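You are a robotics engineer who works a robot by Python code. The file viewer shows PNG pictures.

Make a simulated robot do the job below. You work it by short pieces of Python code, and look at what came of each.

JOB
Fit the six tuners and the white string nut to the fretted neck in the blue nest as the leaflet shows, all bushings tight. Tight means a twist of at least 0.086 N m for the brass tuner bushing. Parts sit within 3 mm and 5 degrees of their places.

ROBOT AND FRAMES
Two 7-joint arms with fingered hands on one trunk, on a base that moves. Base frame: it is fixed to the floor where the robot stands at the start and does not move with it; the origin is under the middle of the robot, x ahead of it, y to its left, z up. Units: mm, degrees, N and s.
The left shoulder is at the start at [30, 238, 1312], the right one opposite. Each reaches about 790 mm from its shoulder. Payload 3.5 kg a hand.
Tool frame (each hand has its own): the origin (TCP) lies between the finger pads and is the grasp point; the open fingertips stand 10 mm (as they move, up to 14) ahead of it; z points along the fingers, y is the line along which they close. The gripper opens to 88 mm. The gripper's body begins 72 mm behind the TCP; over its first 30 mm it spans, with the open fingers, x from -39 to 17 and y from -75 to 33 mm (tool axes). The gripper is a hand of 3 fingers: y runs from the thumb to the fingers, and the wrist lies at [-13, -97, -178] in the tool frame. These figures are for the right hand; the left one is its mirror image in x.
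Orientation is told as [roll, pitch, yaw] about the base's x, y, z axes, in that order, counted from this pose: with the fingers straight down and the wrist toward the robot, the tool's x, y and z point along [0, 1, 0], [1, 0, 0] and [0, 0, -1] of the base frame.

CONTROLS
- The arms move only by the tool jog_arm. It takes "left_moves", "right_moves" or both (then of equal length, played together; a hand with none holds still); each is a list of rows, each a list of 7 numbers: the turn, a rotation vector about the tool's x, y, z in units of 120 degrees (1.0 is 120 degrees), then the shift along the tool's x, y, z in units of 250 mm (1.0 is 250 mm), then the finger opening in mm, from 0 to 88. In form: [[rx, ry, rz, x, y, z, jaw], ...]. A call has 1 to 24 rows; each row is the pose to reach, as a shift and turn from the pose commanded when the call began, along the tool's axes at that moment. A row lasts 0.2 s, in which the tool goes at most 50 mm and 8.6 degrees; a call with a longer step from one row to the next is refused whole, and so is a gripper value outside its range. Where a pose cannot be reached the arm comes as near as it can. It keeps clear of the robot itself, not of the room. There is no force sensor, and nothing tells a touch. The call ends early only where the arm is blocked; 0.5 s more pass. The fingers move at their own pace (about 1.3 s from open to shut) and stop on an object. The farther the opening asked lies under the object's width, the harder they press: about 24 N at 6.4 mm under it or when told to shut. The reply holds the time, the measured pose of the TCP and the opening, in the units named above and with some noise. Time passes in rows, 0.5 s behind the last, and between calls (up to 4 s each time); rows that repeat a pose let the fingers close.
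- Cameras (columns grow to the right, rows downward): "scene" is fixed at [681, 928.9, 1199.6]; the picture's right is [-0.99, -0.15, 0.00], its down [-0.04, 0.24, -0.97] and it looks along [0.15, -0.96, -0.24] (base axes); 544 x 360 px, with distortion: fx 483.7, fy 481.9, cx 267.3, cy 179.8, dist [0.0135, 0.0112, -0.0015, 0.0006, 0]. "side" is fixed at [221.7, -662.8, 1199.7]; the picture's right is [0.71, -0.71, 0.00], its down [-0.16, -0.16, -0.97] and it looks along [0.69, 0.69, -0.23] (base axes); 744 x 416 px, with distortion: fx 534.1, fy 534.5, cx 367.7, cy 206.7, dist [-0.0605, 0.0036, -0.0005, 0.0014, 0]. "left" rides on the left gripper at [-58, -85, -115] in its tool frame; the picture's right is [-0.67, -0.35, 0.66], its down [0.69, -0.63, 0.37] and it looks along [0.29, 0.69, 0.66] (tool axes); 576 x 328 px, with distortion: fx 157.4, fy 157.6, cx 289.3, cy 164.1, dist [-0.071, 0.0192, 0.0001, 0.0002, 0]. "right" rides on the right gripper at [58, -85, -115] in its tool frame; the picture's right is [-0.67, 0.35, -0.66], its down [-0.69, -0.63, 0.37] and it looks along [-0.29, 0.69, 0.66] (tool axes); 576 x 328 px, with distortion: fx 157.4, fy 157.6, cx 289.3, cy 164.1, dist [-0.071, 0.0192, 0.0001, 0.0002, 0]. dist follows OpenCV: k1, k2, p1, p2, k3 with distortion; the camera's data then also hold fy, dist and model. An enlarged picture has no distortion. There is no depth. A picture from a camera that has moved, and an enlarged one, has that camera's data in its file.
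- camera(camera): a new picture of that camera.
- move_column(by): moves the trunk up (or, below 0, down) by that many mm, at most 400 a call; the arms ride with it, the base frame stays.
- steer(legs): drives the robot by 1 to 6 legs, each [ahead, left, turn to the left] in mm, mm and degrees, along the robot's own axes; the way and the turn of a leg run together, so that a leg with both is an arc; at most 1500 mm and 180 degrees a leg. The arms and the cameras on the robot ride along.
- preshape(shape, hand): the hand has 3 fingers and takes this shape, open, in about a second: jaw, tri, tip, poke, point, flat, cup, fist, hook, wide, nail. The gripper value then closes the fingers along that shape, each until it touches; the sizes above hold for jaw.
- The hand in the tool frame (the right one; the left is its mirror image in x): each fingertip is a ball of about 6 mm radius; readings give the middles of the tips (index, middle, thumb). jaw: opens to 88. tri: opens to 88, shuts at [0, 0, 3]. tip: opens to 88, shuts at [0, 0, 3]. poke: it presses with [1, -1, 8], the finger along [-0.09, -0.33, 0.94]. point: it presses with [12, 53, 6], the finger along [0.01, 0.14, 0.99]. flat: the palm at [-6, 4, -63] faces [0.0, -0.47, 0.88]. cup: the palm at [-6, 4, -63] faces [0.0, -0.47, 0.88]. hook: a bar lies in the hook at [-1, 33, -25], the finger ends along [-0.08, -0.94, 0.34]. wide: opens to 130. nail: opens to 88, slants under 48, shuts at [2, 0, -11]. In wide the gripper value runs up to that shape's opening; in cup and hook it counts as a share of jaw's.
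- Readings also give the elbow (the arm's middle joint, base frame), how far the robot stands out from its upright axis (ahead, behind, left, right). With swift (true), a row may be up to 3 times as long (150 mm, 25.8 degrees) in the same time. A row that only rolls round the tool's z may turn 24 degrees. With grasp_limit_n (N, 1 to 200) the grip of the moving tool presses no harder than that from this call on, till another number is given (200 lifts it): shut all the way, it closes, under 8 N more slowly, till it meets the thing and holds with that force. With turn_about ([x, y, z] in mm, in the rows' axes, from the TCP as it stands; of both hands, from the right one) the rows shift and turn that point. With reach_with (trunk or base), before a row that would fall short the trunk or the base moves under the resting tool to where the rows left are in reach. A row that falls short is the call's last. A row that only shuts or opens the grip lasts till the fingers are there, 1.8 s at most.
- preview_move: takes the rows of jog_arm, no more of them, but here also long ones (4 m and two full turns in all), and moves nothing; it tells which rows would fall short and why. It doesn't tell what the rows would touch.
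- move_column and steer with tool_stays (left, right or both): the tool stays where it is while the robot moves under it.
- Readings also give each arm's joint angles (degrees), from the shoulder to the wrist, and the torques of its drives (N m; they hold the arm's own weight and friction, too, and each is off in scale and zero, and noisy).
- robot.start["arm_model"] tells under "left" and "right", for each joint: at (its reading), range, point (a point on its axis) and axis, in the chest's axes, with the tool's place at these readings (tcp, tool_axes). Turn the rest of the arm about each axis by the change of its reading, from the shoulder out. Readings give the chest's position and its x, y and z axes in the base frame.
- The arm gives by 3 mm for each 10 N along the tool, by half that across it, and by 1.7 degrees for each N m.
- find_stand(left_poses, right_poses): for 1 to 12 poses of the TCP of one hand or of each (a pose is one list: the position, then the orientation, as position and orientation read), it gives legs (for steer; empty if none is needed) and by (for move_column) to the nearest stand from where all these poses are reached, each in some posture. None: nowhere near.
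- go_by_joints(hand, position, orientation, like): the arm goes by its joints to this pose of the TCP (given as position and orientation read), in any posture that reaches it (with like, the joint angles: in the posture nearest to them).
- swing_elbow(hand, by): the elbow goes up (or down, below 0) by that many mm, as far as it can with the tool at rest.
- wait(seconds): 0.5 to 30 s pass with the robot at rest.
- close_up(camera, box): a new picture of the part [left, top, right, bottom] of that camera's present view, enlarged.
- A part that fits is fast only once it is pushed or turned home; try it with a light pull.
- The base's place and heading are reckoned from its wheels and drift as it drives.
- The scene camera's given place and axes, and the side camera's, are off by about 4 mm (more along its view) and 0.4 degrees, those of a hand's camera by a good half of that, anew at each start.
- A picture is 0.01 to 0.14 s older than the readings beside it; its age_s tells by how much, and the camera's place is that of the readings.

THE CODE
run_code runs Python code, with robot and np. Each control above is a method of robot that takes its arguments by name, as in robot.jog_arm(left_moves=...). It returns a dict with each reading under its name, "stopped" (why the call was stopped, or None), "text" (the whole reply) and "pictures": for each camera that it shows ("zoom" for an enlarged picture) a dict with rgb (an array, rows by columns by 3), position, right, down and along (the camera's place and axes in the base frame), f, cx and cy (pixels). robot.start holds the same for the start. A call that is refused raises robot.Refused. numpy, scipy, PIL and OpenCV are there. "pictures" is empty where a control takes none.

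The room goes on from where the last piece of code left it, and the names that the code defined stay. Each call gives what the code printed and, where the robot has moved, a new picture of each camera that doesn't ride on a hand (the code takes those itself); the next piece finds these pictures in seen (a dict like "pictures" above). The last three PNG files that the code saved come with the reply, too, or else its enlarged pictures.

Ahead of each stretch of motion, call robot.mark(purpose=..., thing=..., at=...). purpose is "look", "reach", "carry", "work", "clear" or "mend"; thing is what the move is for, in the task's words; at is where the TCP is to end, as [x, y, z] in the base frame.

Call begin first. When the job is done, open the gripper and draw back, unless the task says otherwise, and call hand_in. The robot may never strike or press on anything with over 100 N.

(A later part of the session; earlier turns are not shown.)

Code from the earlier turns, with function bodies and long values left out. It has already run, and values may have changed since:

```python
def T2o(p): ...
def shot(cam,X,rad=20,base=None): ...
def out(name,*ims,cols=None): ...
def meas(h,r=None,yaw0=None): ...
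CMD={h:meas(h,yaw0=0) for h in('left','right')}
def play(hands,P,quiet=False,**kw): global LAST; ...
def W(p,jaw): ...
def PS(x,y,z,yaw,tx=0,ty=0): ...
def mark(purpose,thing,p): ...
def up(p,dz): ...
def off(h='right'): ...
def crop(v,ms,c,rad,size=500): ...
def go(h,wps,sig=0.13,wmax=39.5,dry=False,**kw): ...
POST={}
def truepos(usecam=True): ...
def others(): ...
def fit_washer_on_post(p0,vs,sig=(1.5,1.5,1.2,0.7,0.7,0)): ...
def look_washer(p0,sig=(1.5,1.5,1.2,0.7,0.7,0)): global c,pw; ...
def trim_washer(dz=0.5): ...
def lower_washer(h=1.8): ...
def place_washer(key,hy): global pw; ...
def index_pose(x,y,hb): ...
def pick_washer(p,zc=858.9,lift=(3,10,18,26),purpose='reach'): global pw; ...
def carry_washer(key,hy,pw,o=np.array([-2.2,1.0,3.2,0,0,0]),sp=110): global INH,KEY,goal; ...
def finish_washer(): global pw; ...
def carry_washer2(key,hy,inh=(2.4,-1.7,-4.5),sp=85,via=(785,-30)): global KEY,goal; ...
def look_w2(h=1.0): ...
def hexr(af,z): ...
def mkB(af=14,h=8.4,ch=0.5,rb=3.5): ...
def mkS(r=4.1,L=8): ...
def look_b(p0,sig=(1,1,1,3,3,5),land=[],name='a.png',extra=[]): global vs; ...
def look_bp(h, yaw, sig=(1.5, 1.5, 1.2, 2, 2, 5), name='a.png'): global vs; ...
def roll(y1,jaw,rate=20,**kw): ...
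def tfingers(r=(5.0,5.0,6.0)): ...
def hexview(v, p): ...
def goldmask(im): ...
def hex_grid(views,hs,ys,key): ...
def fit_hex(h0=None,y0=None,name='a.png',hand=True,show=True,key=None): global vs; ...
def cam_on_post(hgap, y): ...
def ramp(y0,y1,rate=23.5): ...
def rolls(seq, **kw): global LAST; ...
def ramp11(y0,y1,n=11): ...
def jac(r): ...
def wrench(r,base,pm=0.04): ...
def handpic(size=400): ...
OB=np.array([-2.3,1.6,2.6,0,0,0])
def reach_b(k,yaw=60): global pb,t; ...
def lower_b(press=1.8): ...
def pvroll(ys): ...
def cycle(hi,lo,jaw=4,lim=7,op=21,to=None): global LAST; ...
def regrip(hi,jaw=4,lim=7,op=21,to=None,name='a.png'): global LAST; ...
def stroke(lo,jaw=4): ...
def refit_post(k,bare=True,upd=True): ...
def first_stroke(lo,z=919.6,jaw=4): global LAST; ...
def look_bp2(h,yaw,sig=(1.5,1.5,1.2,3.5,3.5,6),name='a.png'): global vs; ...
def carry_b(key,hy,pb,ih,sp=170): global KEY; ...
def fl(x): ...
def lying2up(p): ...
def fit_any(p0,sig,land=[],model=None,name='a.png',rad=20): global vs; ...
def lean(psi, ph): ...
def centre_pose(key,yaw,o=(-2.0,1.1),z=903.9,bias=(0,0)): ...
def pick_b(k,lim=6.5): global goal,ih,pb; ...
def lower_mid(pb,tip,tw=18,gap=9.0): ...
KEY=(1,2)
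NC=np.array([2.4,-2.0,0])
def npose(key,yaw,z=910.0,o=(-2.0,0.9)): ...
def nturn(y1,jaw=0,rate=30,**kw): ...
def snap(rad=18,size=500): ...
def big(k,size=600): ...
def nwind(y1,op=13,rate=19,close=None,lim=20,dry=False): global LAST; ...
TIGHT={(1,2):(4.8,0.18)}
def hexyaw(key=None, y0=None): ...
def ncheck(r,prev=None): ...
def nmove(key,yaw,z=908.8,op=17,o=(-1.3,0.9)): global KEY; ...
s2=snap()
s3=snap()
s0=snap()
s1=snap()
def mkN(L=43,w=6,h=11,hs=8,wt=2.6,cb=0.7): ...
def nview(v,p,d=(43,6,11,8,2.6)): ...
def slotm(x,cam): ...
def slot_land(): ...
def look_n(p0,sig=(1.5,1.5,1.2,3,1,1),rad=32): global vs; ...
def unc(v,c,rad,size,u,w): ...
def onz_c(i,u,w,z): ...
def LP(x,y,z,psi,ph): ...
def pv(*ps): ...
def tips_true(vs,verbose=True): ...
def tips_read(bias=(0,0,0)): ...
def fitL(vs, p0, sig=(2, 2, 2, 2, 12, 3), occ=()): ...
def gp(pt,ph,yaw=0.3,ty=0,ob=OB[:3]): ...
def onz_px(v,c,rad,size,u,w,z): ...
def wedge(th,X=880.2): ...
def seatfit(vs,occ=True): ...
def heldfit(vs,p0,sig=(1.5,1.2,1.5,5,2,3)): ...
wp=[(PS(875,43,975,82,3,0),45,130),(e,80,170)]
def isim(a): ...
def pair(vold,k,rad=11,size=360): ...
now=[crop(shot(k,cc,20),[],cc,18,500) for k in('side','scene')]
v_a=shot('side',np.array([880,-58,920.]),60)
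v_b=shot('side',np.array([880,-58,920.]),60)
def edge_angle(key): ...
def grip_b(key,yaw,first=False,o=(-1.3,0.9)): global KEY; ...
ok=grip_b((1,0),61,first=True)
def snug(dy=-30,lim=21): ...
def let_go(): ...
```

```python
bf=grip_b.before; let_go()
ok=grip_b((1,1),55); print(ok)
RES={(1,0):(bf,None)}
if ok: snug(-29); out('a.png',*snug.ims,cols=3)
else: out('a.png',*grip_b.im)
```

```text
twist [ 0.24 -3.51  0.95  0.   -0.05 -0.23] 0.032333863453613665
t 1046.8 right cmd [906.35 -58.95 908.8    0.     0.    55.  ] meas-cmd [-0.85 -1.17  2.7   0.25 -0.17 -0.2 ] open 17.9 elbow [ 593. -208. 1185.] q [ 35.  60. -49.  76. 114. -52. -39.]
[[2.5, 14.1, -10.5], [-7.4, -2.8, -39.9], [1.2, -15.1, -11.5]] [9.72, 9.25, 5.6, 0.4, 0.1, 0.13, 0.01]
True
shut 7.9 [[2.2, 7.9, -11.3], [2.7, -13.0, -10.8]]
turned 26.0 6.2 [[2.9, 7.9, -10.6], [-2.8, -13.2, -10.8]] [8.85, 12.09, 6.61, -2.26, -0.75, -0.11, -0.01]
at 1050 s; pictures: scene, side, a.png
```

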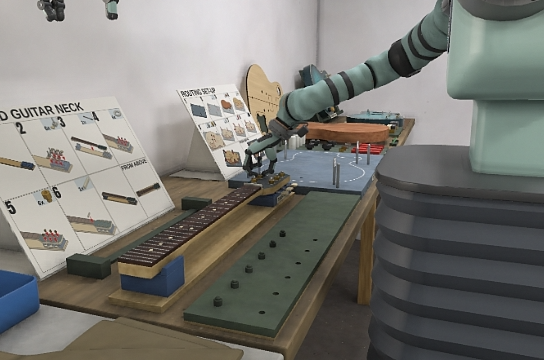

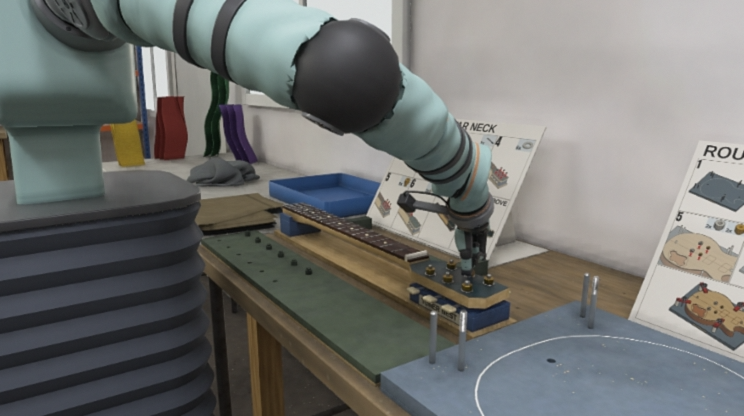

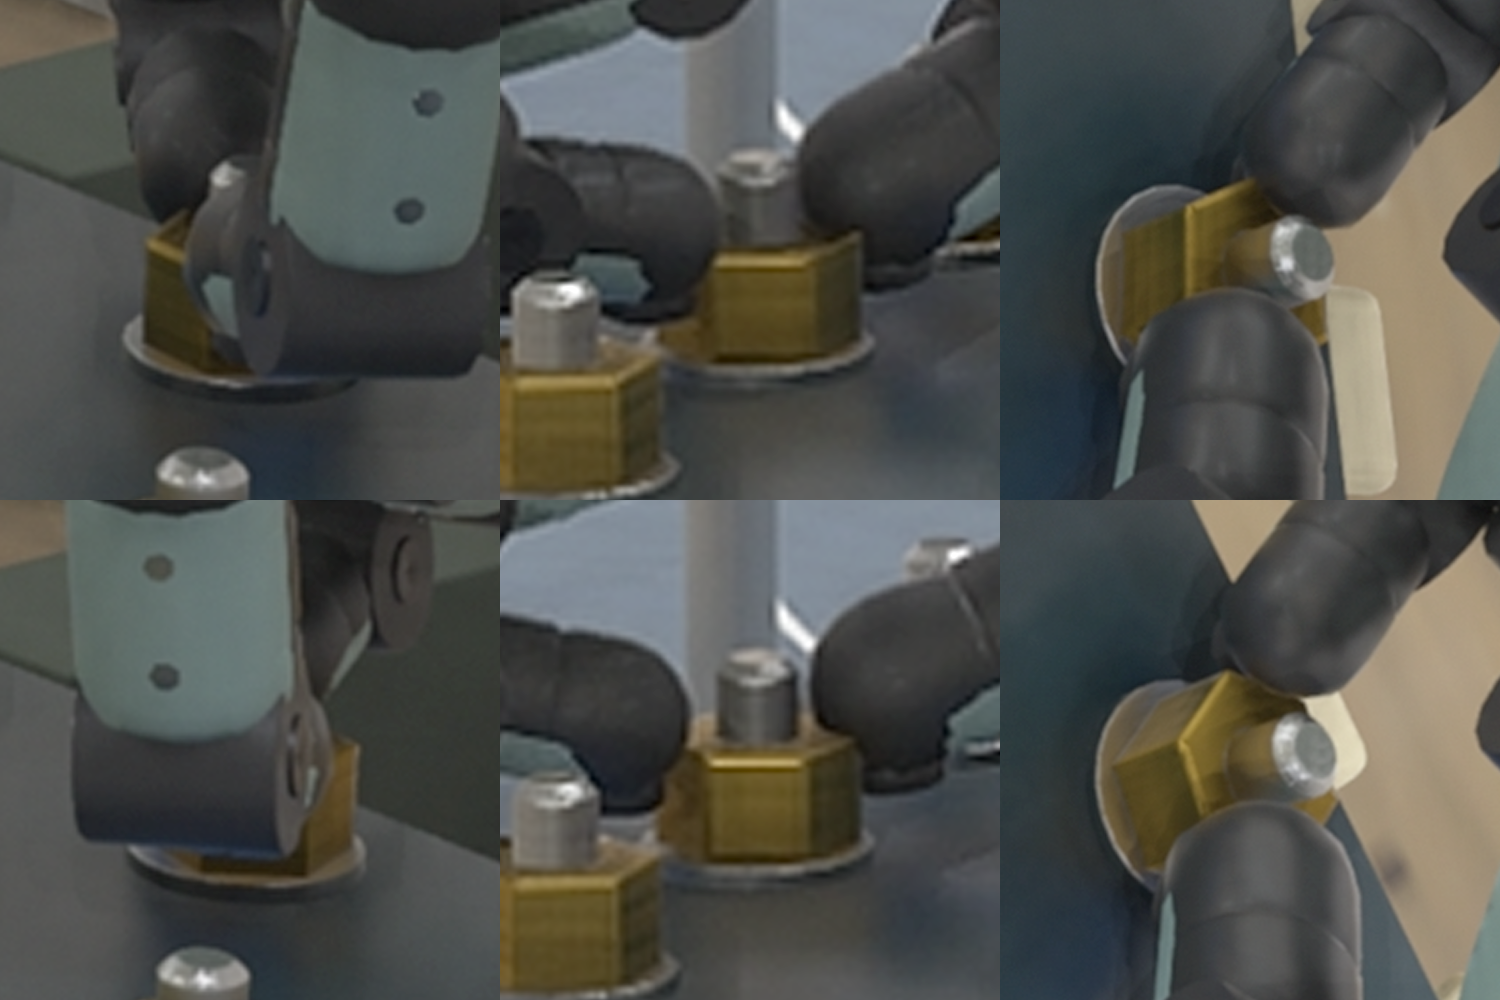

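```python
RES[(1,1)]=(grip_b.before,None); let_go()
ok=grip_b((1,2),70.5); print(ok)
if ok: snug(-29); out('a.png',*snug.ims,cols=3)
else: out('a.png',*grip_b.im)
```

```text
twist [ 2.52 -4.44 -0.46 -0.02 -0.05 -0.3 ] 0.03294602334397887
t 1053.6 right cmd [905.71 -98.39 908.8    0.     0.    70.5 ] meas-cmd [-1.66 -0.41  1.2   0.25 -0.2  -0.2 ] open 17.5 elbow [ 610. -197. 1185.] q [ 38.  57. -47.  61. 130. -71. -61.]
[[1.9, 14.8, -9.8], [-6.2, -2.8, -40.1], [0.8, -15.6, -11.7]] [10.38, 10.54, 5.02, 0.2, 0.17, 0.02, 0.01]
True
shut 7.0 [[3.1, 7.8, -10.3], [2.0, -13.6, -11.9]]
turned 41.5 6.0 [[3.1, 7.8, -10.3], [-2.1, -12.7, -11.0]] [9.81, 13.57, 6.41, -2.71, -0.54, 0.41, -0.11]
at 1057 s; pictures: scene, side, a.png
```

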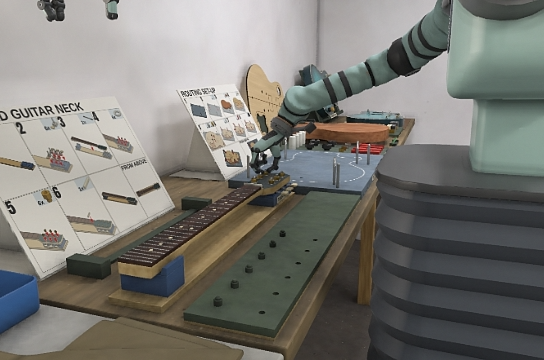

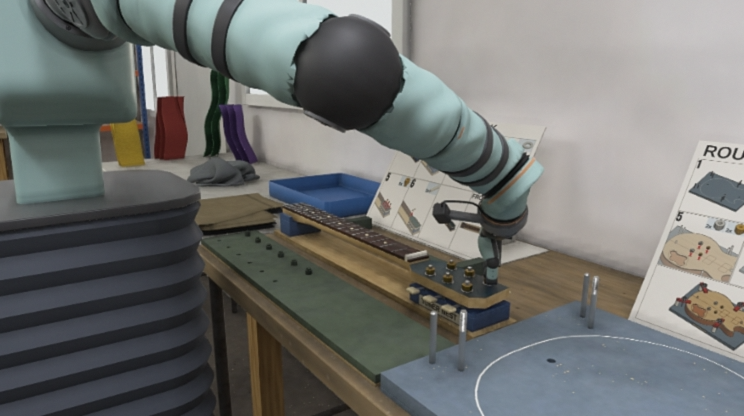

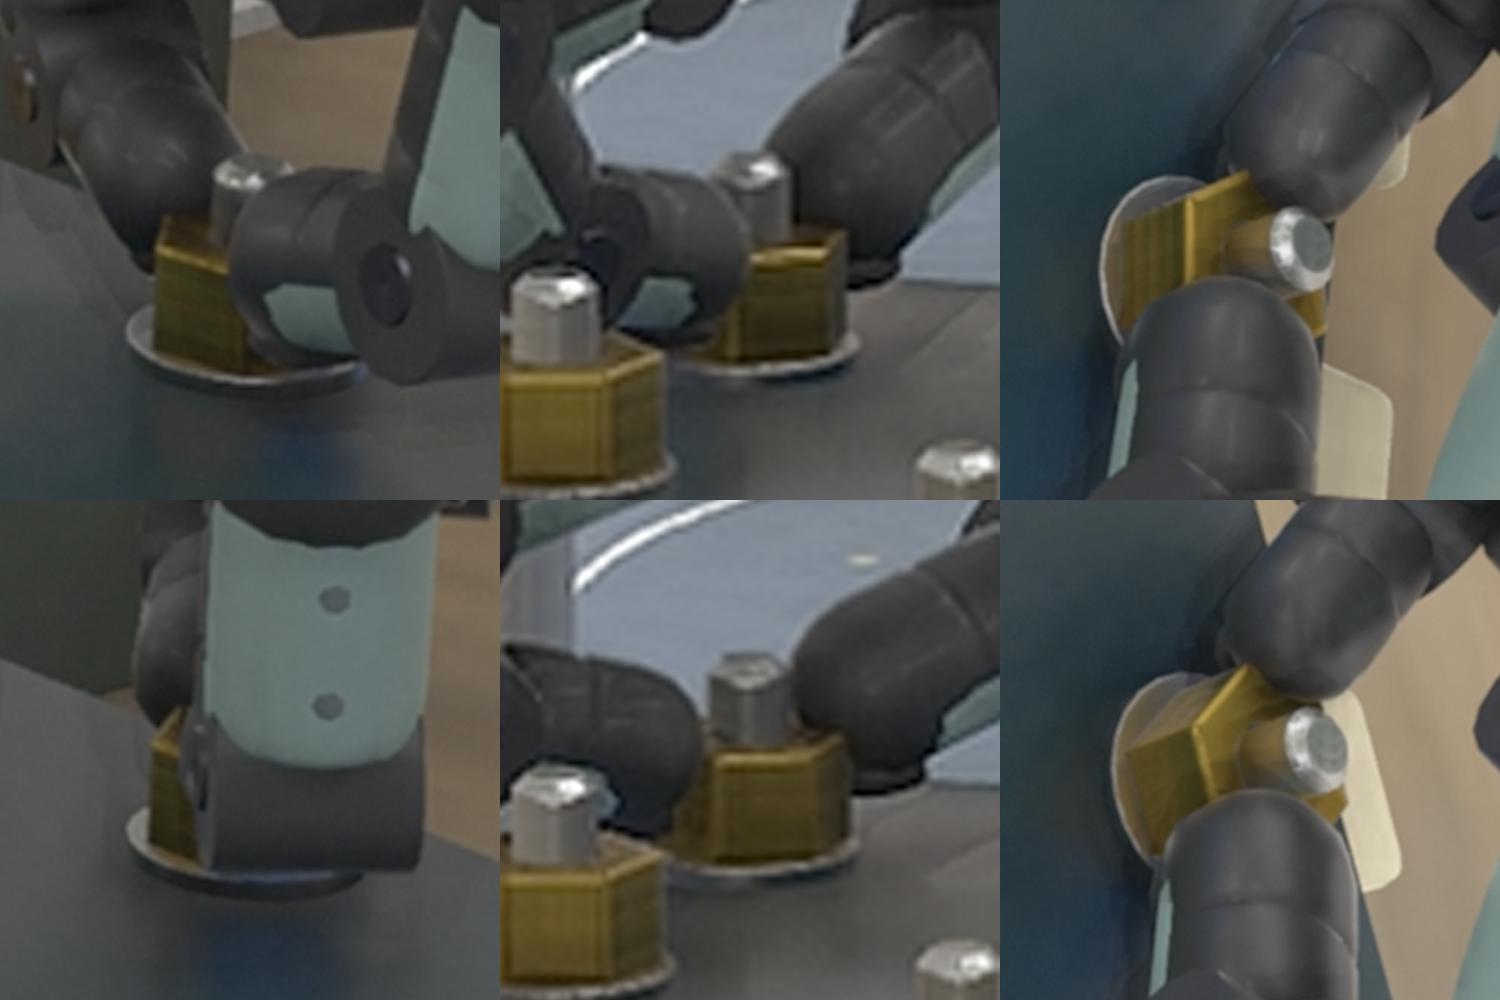

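```python
RES[(1,2)]=(grip_b.before,None); let_go()
ok=grip_b((0,2),45.5,o=(-1.1,0.6)); print(ok)
if ok: snug(-30); out('a.png',*snug.ims,cols=3)
else: out('a.png',*grip_b.im)
```

```text
twist [ 2.02 -5.18  0.91  0.   -0.03 -0.16] 0.03139189753214993
t 1060.4 right cmd [861.92 -99.85 908.8    0.     0.    45.5 ] meas-cmd [-2.24 -0.75  2.4   0.28  0.   -0.2 ] open 18.6 elbow [ 550. -246. 1219.] q [ 28.  71. -52.  87. 112. -39. -33.]
[[1.8, 15.1, -10.9], [-6.8, -3.0, -39.8], [1.0, -15.9, -11.0]] [7.93, 10.35, 6.04, -0.76, 0.16, 0.01, -0.07]
True
shut 7.8 [[2.6, 8.0, -9.4], [1.9, -13.2, -12.2]]
turned 15.5 6.3 [[3.8, 9.2, -10.1], [-1.9, -13.2, -11.3]] [4.29, 11.47, 4.33, -1.83, -0.27, -0.86, -0.02]
at 1063 s; pictures: scene, side, a.png
```

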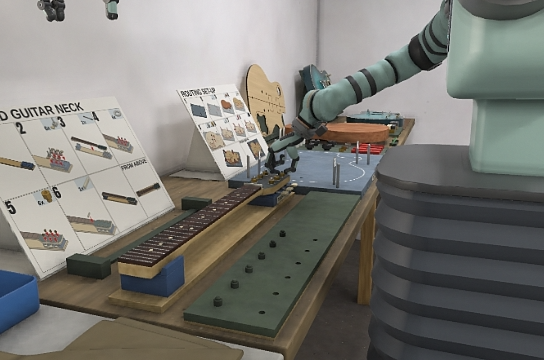

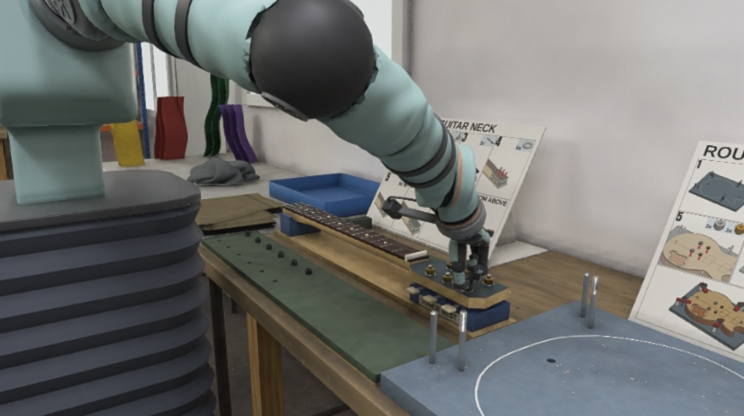

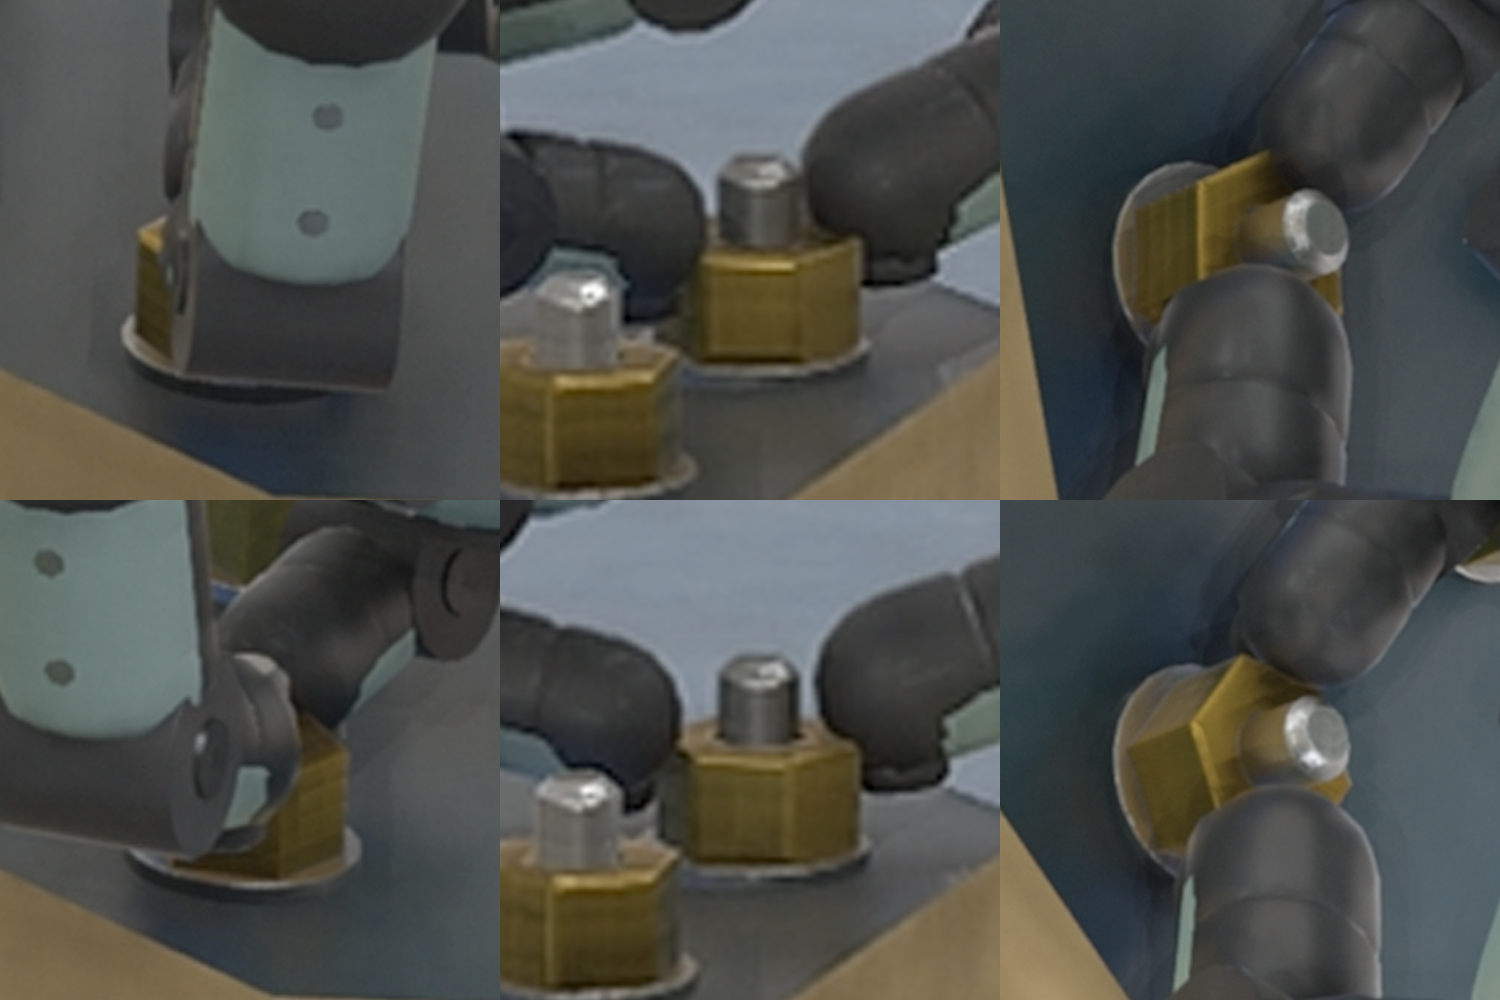

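```python
RES[(0,2)]=(grip_b.before,None); let_go()
ok=grip_b((0,1),4.2,o=(-1.5,0.6)); print(ok)
if ok: snug(-31); out('a.png',*snug.ims,cols=3)
else: out('a.png',*grip_b.im)
```

```text
twist [-1.93 -3.53 -3.04 -0.01 -0.02 -0.23] 0.03205339443402512
t 1066.9 right cmd [861.36 -61.59 908.8    0.     0.     4.2 ] meas-cmd [-1.71 -0.1   0.2   0.02 -0.3   0.  ] open 18.1 elbow [ 536. -232. 1182.] q [ 21.  65. -46. 105.  46. -53.  64.]
[[1.9, 13.9, -10.7], [-6.8, -2.9, -39.8], [1.6, -14.9, -12.4]] [7.0, 9.04, 5.71, 0.88, -0.31, -0.03, -0.02]
True
shut 7.0 [[2.9, 7.9, -10.4], [1.7, -12.7, -11.4]]
turned -26.8 5.7 [[3.8, 9.6, -10.2], [-1.7, -13.3, -10.7]] [4.28, 10.14, 4.29, -0.43, -0.09, -1.5, -0.14]
at 1070 s; pictures: scene, side, a.png
```

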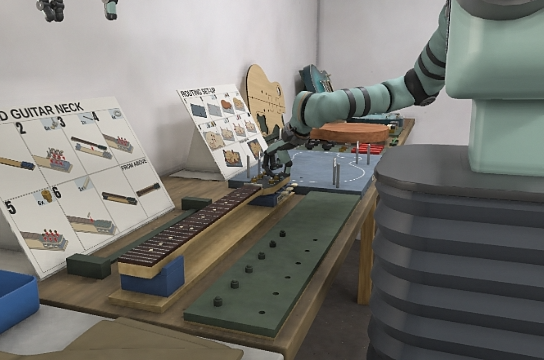

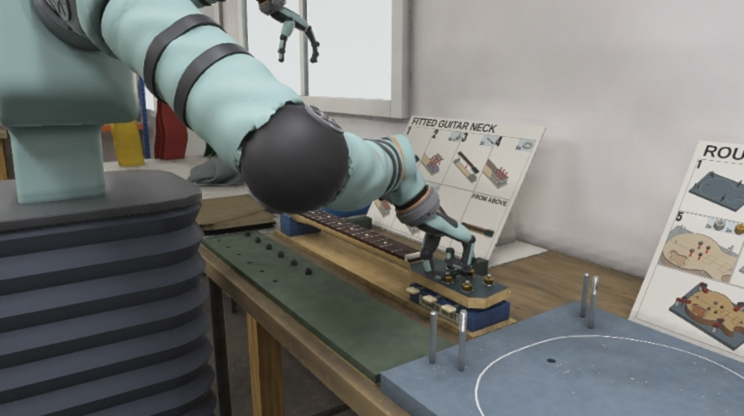

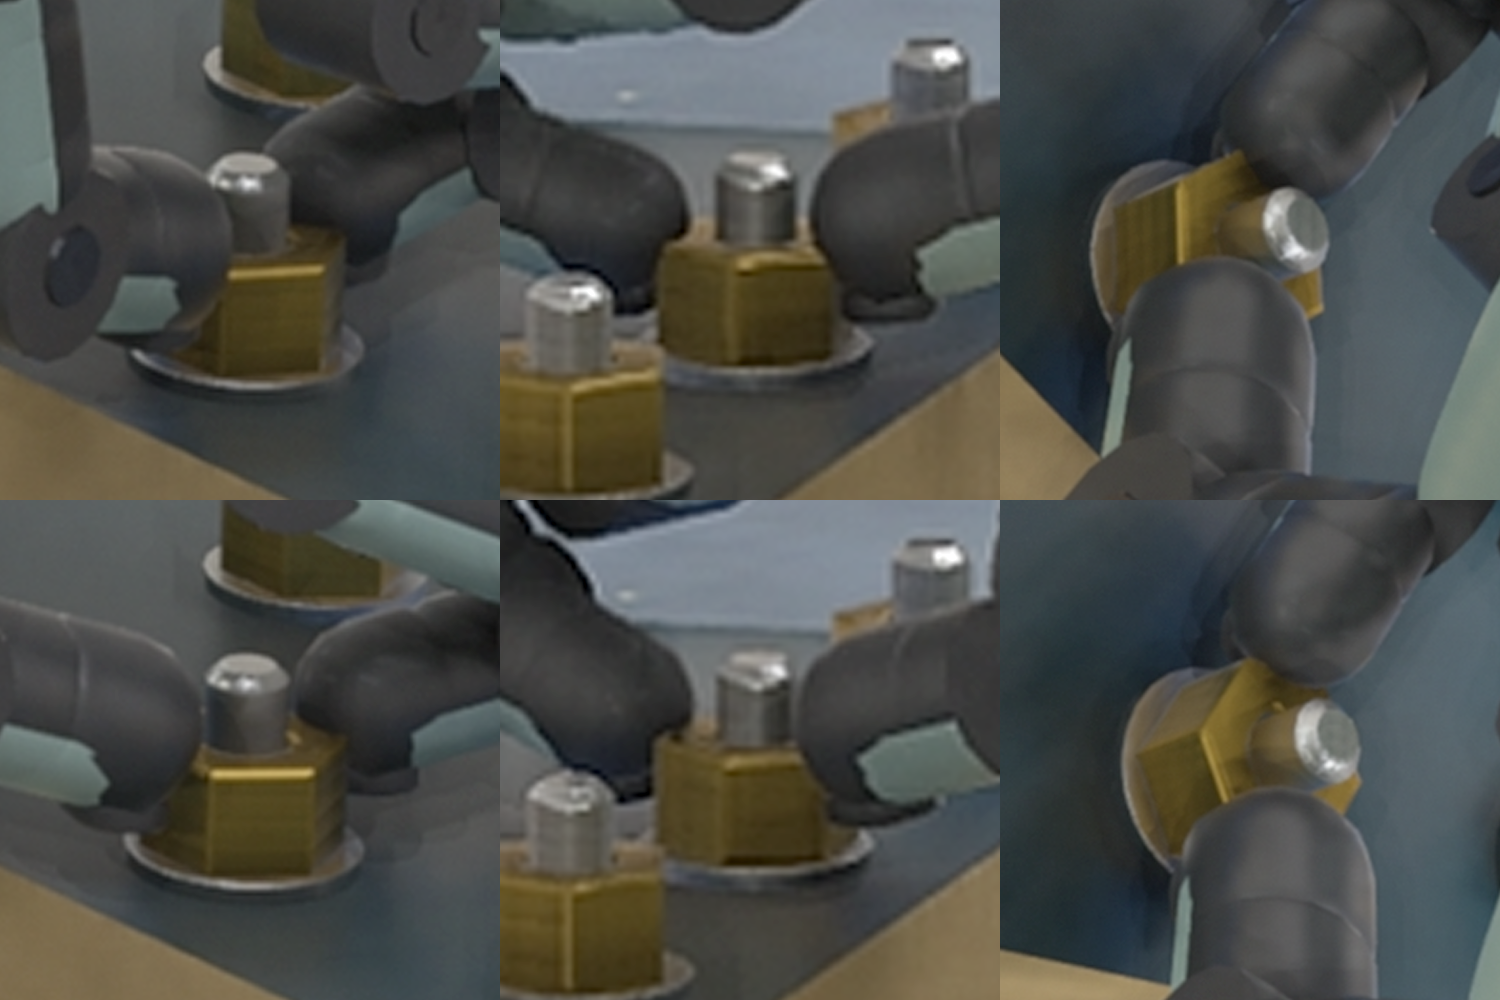

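```python
RES[(0,1)]=(grip_b.before,None); let_go()
ok=grip_b((0,0),20.5,o=(-1.4,0.7)); print(ok)
if ok: snug(-31); out('a.png',*snug.ims,cols=3)
else: out('a.png',*grip_b.im)
```

```text
twist [-6.62 -4.78 -0.52  0.02  0.04 -0.21] 0.030684393585048132
t 1074.0 right cmd [861.91 -20.92 908.8    0.     0.    20.5 ] meas-cmd [-1.93  0.55  2.2   0.09  0.03 -0.4 ] open 17.3 elbow [ 557. -228. 1186.] q [ 27.  65. -51. 104.  54. -46.  46.]
[[2.2, 14.2, -9.6], [-8.5, -2.5, -40.3], [2.4, -14.8, -11.0]] [7.72, 8.41, 5.92, 0.68, -0.22, -0.01, 0.01]
True
shut 7.1 [[3.0, 8.3, -10.5], [1.7, -13.8, -11.2]]
turned -10.5 6.0 [[3.0, 8.3, -10.5], [-2.3, -12.9, -11.2]] [4.39, 8.65, 4.39, 0.36, -0.13, -0.87, -0.08]
at 1077 s; pictures: scene, side, a.png
```

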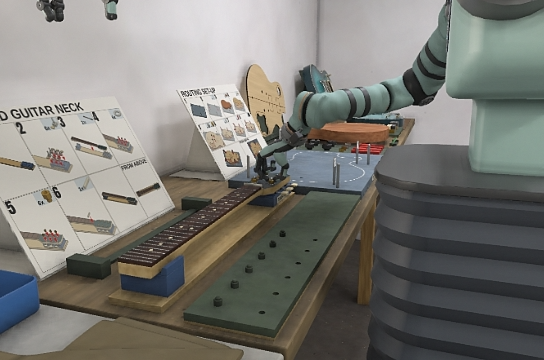

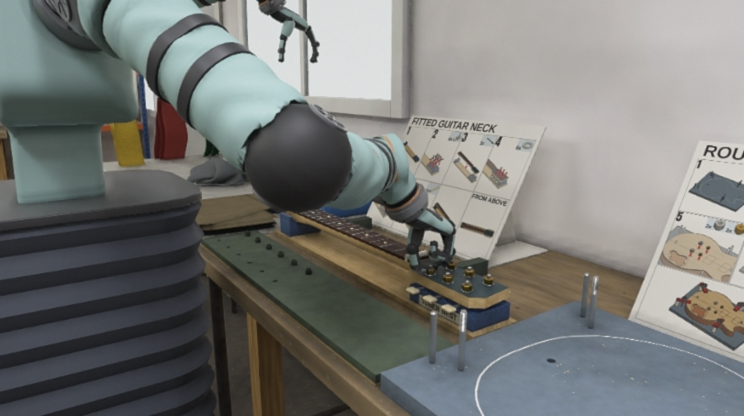

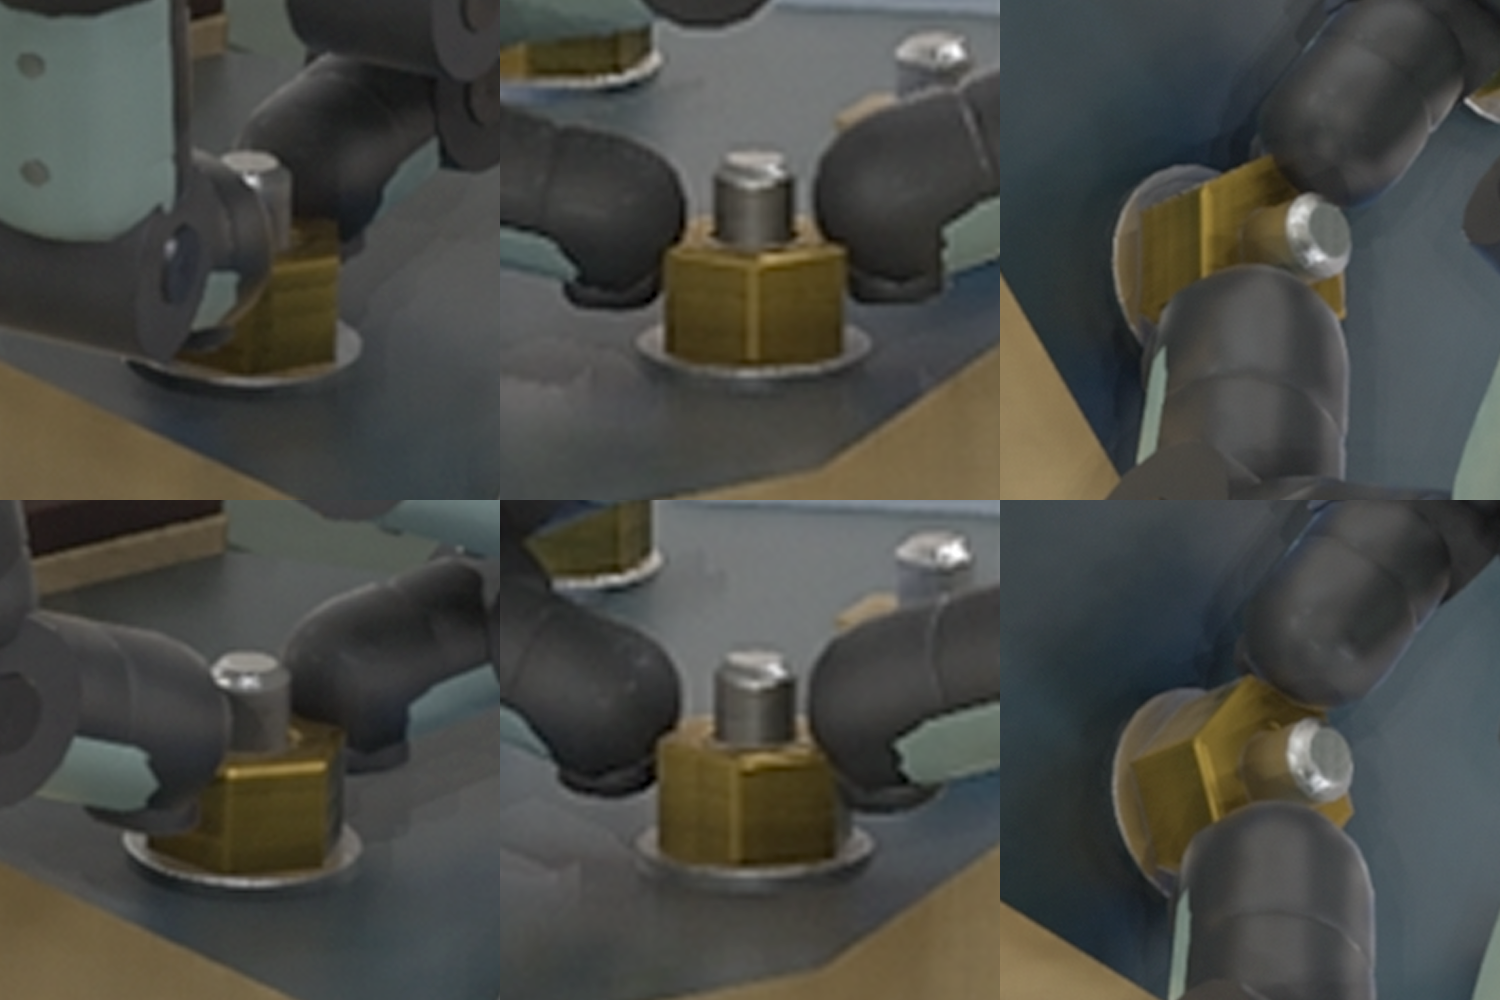

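```python
import inspect
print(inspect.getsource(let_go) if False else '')
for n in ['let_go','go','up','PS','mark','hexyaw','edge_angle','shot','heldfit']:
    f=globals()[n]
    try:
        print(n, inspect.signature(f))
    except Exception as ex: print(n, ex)
print(CMD['right'])
RES[(0,0)]=(grip_b.before,None)
let_go()
print(CMD['right'])
```

```text
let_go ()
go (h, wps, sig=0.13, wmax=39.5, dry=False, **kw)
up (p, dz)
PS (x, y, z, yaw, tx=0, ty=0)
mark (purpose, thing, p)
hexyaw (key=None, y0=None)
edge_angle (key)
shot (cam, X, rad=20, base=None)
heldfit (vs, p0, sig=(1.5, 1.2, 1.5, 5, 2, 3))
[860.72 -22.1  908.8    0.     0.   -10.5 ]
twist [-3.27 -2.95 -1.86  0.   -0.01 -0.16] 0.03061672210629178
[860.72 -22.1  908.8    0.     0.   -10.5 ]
at 1079 s; pictures: scene, side, 2814_zoom.png, 2815_zoom.png, 2817_zoom.png
```

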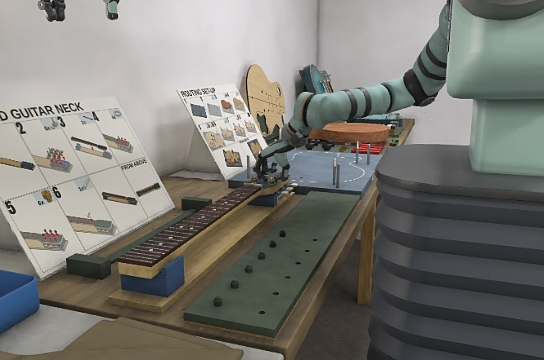

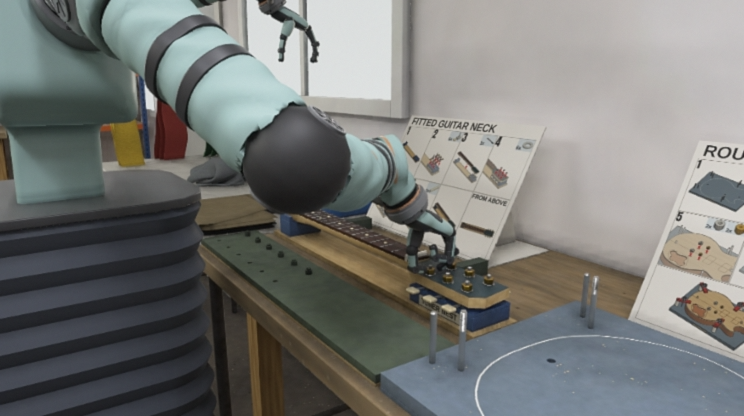

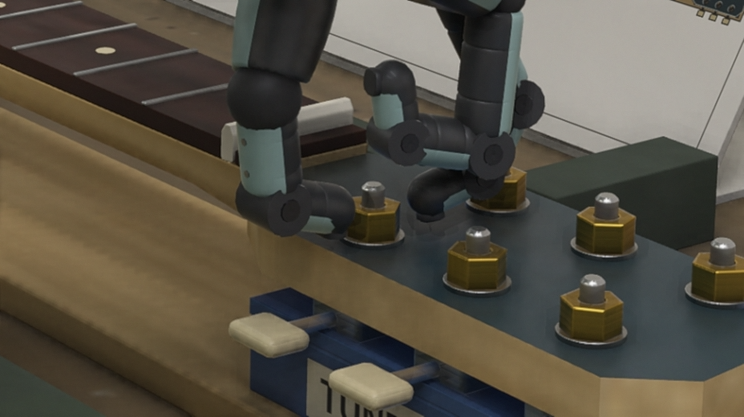

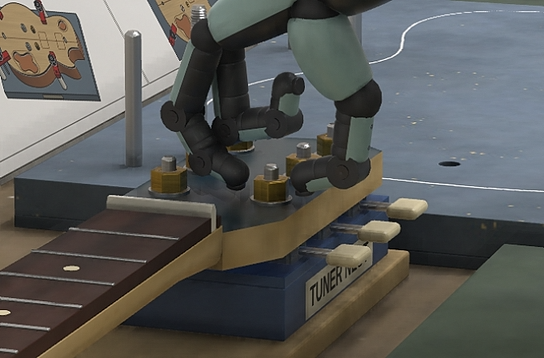

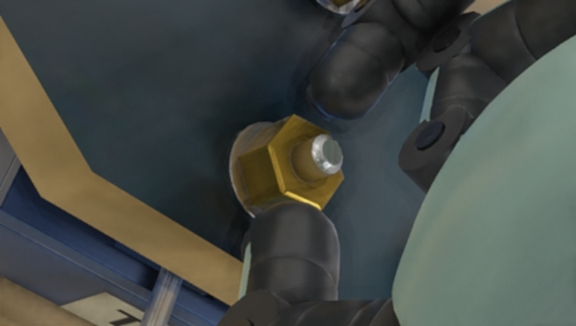

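```python
for k in POST:
    try:
        print(k, TIGHT[k], hexyaw(k))
    except Exception as ex:
        print(k,'err',ex)
e=PS(775,10,1060,25)
print(CMD['right'], e)
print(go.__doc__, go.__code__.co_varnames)
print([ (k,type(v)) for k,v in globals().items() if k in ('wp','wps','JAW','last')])
print(wp)
```

```text
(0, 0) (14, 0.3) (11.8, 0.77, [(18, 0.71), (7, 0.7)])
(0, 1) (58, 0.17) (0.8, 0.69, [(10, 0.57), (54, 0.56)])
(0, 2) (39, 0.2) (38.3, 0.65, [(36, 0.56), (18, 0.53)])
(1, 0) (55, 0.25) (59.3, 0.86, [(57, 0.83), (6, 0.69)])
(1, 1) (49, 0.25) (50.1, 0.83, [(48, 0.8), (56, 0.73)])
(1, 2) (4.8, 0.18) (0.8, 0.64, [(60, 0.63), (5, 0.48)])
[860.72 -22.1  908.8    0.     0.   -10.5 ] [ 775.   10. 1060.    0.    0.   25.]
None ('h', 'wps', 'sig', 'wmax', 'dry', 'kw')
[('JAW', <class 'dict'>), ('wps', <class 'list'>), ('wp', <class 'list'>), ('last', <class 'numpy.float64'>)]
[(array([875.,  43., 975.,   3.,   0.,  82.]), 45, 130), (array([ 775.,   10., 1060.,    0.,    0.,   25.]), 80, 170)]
at 1079 s; pictures: 2828_zoom.png, 2829_zoom.png, 2830_zoom.png
```

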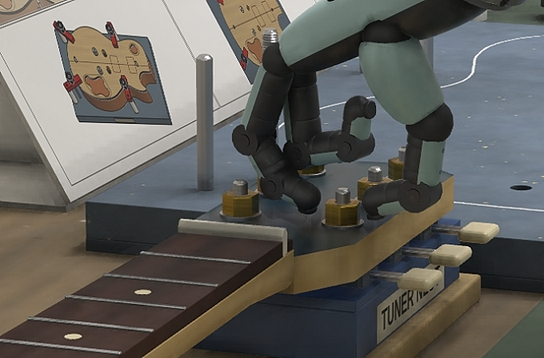

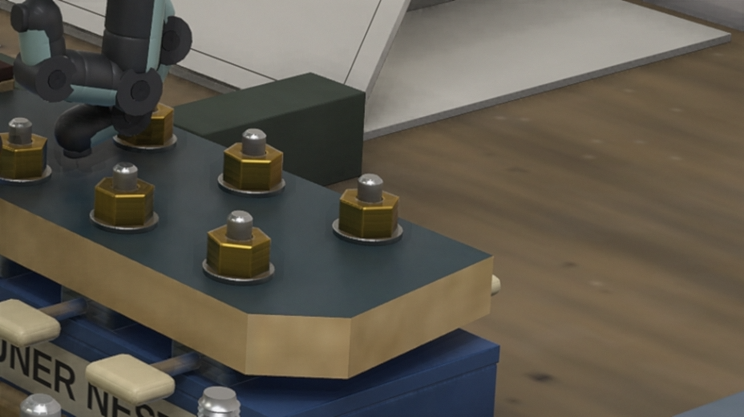

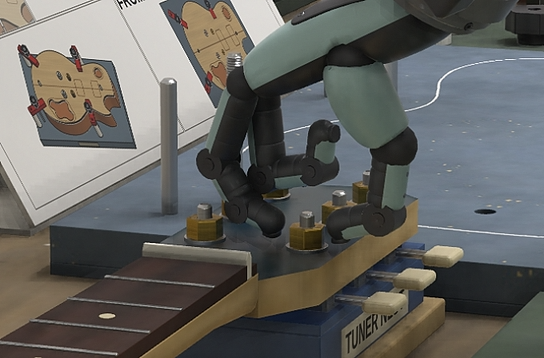

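```python
e=PS(775,10,1060,25)
p1=up(CMD['right'],32)
wp=[(p1,17,90),(e,80,170)]
print(go('right',wp,dry=True))
```

```text
every row is in reach
right fingertips at the last pose, as now bent (base frame): [[777.0, -131.0, 1072.0], [761.0, -144.0, 1107.0], [747.0, -140.0, 1073.0]]
at 1079 s; pictures: scene, side
```

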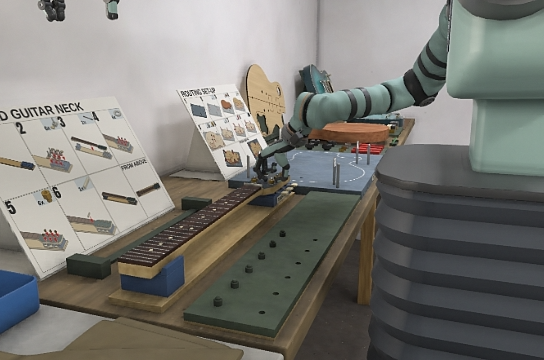

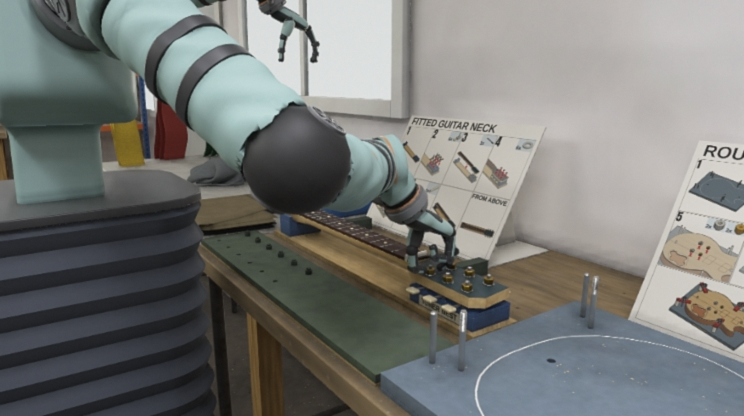

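```python
import dis
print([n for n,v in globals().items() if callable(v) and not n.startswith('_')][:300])
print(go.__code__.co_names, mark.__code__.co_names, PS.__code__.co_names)
r=robot.camera(camera='right')
print(r['text'][:1500])
```

```text
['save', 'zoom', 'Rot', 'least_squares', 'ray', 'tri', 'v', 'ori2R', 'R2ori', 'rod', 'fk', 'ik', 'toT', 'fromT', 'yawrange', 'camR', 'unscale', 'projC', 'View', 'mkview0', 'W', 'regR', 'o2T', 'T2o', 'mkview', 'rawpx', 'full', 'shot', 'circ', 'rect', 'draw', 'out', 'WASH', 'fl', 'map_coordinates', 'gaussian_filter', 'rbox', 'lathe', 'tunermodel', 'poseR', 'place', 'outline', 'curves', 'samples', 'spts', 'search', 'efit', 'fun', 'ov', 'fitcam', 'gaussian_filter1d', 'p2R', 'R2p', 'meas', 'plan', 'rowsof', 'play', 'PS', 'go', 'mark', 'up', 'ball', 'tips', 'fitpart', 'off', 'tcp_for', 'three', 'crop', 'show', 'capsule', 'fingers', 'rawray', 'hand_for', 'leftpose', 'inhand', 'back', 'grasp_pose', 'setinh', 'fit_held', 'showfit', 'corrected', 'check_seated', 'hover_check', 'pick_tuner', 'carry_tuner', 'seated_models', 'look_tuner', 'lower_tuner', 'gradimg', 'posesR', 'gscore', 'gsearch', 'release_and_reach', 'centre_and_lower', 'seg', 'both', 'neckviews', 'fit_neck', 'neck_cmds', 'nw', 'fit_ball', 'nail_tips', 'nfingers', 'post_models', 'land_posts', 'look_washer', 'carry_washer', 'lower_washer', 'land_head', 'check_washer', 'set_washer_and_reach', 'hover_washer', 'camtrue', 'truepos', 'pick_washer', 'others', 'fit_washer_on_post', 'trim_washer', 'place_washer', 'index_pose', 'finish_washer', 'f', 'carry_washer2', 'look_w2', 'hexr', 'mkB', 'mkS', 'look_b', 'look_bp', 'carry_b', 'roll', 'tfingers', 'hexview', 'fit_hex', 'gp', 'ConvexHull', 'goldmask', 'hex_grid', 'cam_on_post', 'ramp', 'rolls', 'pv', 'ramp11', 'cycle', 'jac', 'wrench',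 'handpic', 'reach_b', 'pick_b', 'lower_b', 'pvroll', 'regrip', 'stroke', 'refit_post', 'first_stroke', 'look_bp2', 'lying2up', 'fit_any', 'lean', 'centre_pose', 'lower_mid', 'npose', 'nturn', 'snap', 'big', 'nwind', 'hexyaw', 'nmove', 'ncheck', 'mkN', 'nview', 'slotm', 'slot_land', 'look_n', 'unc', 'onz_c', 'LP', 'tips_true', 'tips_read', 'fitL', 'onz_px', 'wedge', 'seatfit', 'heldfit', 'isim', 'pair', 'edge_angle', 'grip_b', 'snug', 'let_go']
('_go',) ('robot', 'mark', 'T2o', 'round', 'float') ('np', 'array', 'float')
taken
at 1079 s; pictures: none, as the robot has not moved
```

```python
print(T2o(np.array(CMD['right'][:3])), T2o(np.array(e[:3])))
print({k:v for k,v in r.items() if k not in ('pictures','text')}.keys())
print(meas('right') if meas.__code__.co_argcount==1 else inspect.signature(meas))
```

```text
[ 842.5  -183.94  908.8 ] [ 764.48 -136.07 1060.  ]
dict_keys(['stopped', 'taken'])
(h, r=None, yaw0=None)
at 1079 s; pictures: none, as the robot has not moved
```

```python
print(meas('right'))
mark('clear','brass tuner bushing',e)
res=go('right',wp)
print(res['stopped'] if isinstance(res,dict) else res)
print(meas('right'))
for k in POST:
    print(k, TIGHT[k], hexyaw(k))
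```

```text
[858.87 -22.02 910.4    0.26  -0.25 -10.5 ]
t 1081.0 right cmd [ 775.   10. 1060.    0.    0.   25.] meas-cmd [-1.53 -0.94  2.1   0.04 -0.09 -0.1 ] open 74.8 elbow [ 511. -267. 1277.] q [ 22.  84. -34. 138.  70. -64.  58.]
None
[ 773.47    9.06 1062.1     0.04   -0.09   24.9 ]
(0, 0) (14, 0.3) (11.1, 0.76, [(9, 0.75), (18, 0.6)])
(0, 1) (58, 0.17) (4.5, 0.69, [(2, 0.69), (57, 0.64)])
(0, 2) (39, 0.2) (38.6, 0.7, [(36, 0.68), (58, 0.63)])
(1, 0) (55, 0.25) (59.0, 0.78, [(57, 0.78), (3, 0.71)])
(1, 1) (49, 0.25) (51.7, 0.64, [(2, 0.63), (56, 0.6)])
(1, 2) (4.8, 0.18) (1.3, 0.85, [(60, 0.8), (5, 0.73)])
at 1081 s; pictures: scene, side, 2844_zoom.png, 2845_zoom.png, 2846_zoom.png
```

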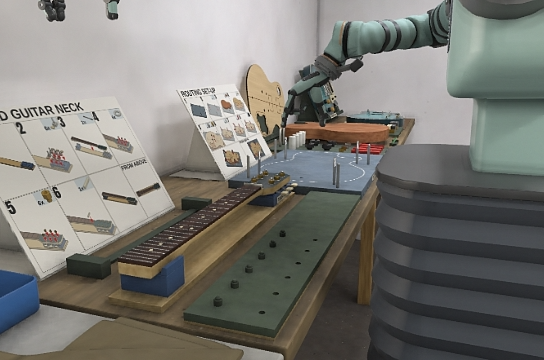

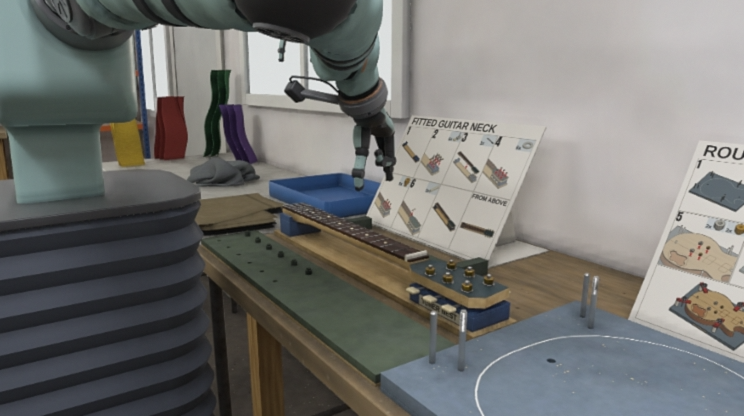

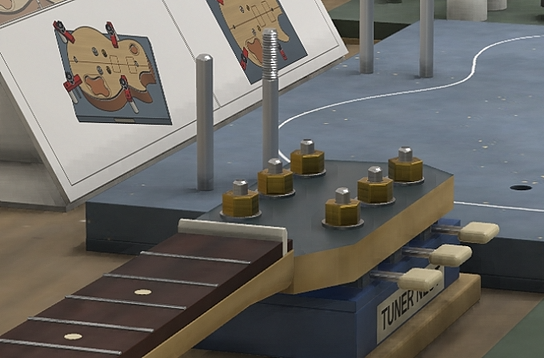

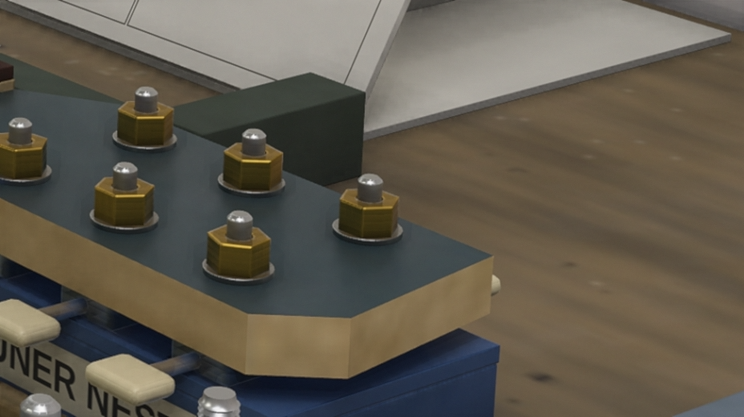

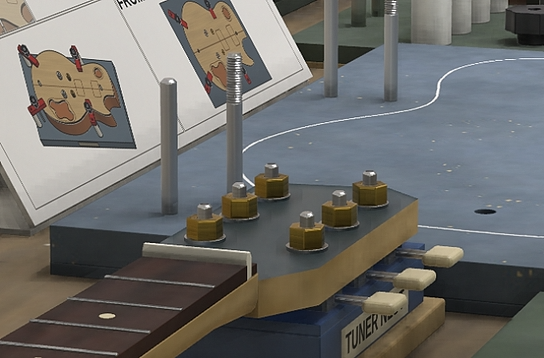

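```python
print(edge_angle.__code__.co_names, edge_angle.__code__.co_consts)
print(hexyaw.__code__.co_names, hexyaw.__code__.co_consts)
for k in RES:
    a,b=RES[k]
    print(k, type(a), type(b), getattr(a,'shape',None), getattr(b,'shape',None), len(a) if hasattr(a,'__len__') else None)
x=edge_angle((0,1)); print(type(x), getattr(x,'shape',None))
print(POST)
```

```text
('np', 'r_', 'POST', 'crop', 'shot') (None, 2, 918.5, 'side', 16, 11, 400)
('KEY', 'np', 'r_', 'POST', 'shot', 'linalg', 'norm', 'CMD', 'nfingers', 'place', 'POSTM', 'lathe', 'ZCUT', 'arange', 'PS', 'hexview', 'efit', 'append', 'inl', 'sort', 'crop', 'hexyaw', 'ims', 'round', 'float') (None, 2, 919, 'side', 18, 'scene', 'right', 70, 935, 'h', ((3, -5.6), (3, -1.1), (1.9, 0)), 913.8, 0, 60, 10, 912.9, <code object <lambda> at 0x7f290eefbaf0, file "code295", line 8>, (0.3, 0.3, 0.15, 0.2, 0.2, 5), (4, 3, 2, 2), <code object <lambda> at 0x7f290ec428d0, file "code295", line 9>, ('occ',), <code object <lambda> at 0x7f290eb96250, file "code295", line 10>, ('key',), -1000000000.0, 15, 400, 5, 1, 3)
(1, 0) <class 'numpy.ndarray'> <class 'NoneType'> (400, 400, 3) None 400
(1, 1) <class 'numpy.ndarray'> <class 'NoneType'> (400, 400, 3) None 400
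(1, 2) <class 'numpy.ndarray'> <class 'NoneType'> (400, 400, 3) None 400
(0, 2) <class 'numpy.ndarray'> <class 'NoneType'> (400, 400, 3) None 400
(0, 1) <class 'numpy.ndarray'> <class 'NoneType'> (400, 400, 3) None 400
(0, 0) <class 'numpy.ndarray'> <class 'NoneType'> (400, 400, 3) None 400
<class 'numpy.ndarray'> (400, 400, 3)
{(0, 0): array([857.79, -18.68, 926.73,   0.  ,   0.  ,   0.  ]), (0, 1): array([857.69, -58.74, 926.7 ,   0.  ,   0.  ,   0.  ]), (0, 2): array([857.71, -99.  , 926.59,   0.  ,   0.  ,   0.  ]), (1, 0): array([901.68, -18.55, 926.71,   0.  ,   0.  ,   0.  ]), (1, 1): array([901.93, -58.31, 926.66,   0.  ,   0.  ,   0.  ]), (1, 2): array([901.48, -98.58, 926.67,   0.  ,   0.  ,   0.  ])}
at 1081 s; pictures: 2848_zoom.png
```

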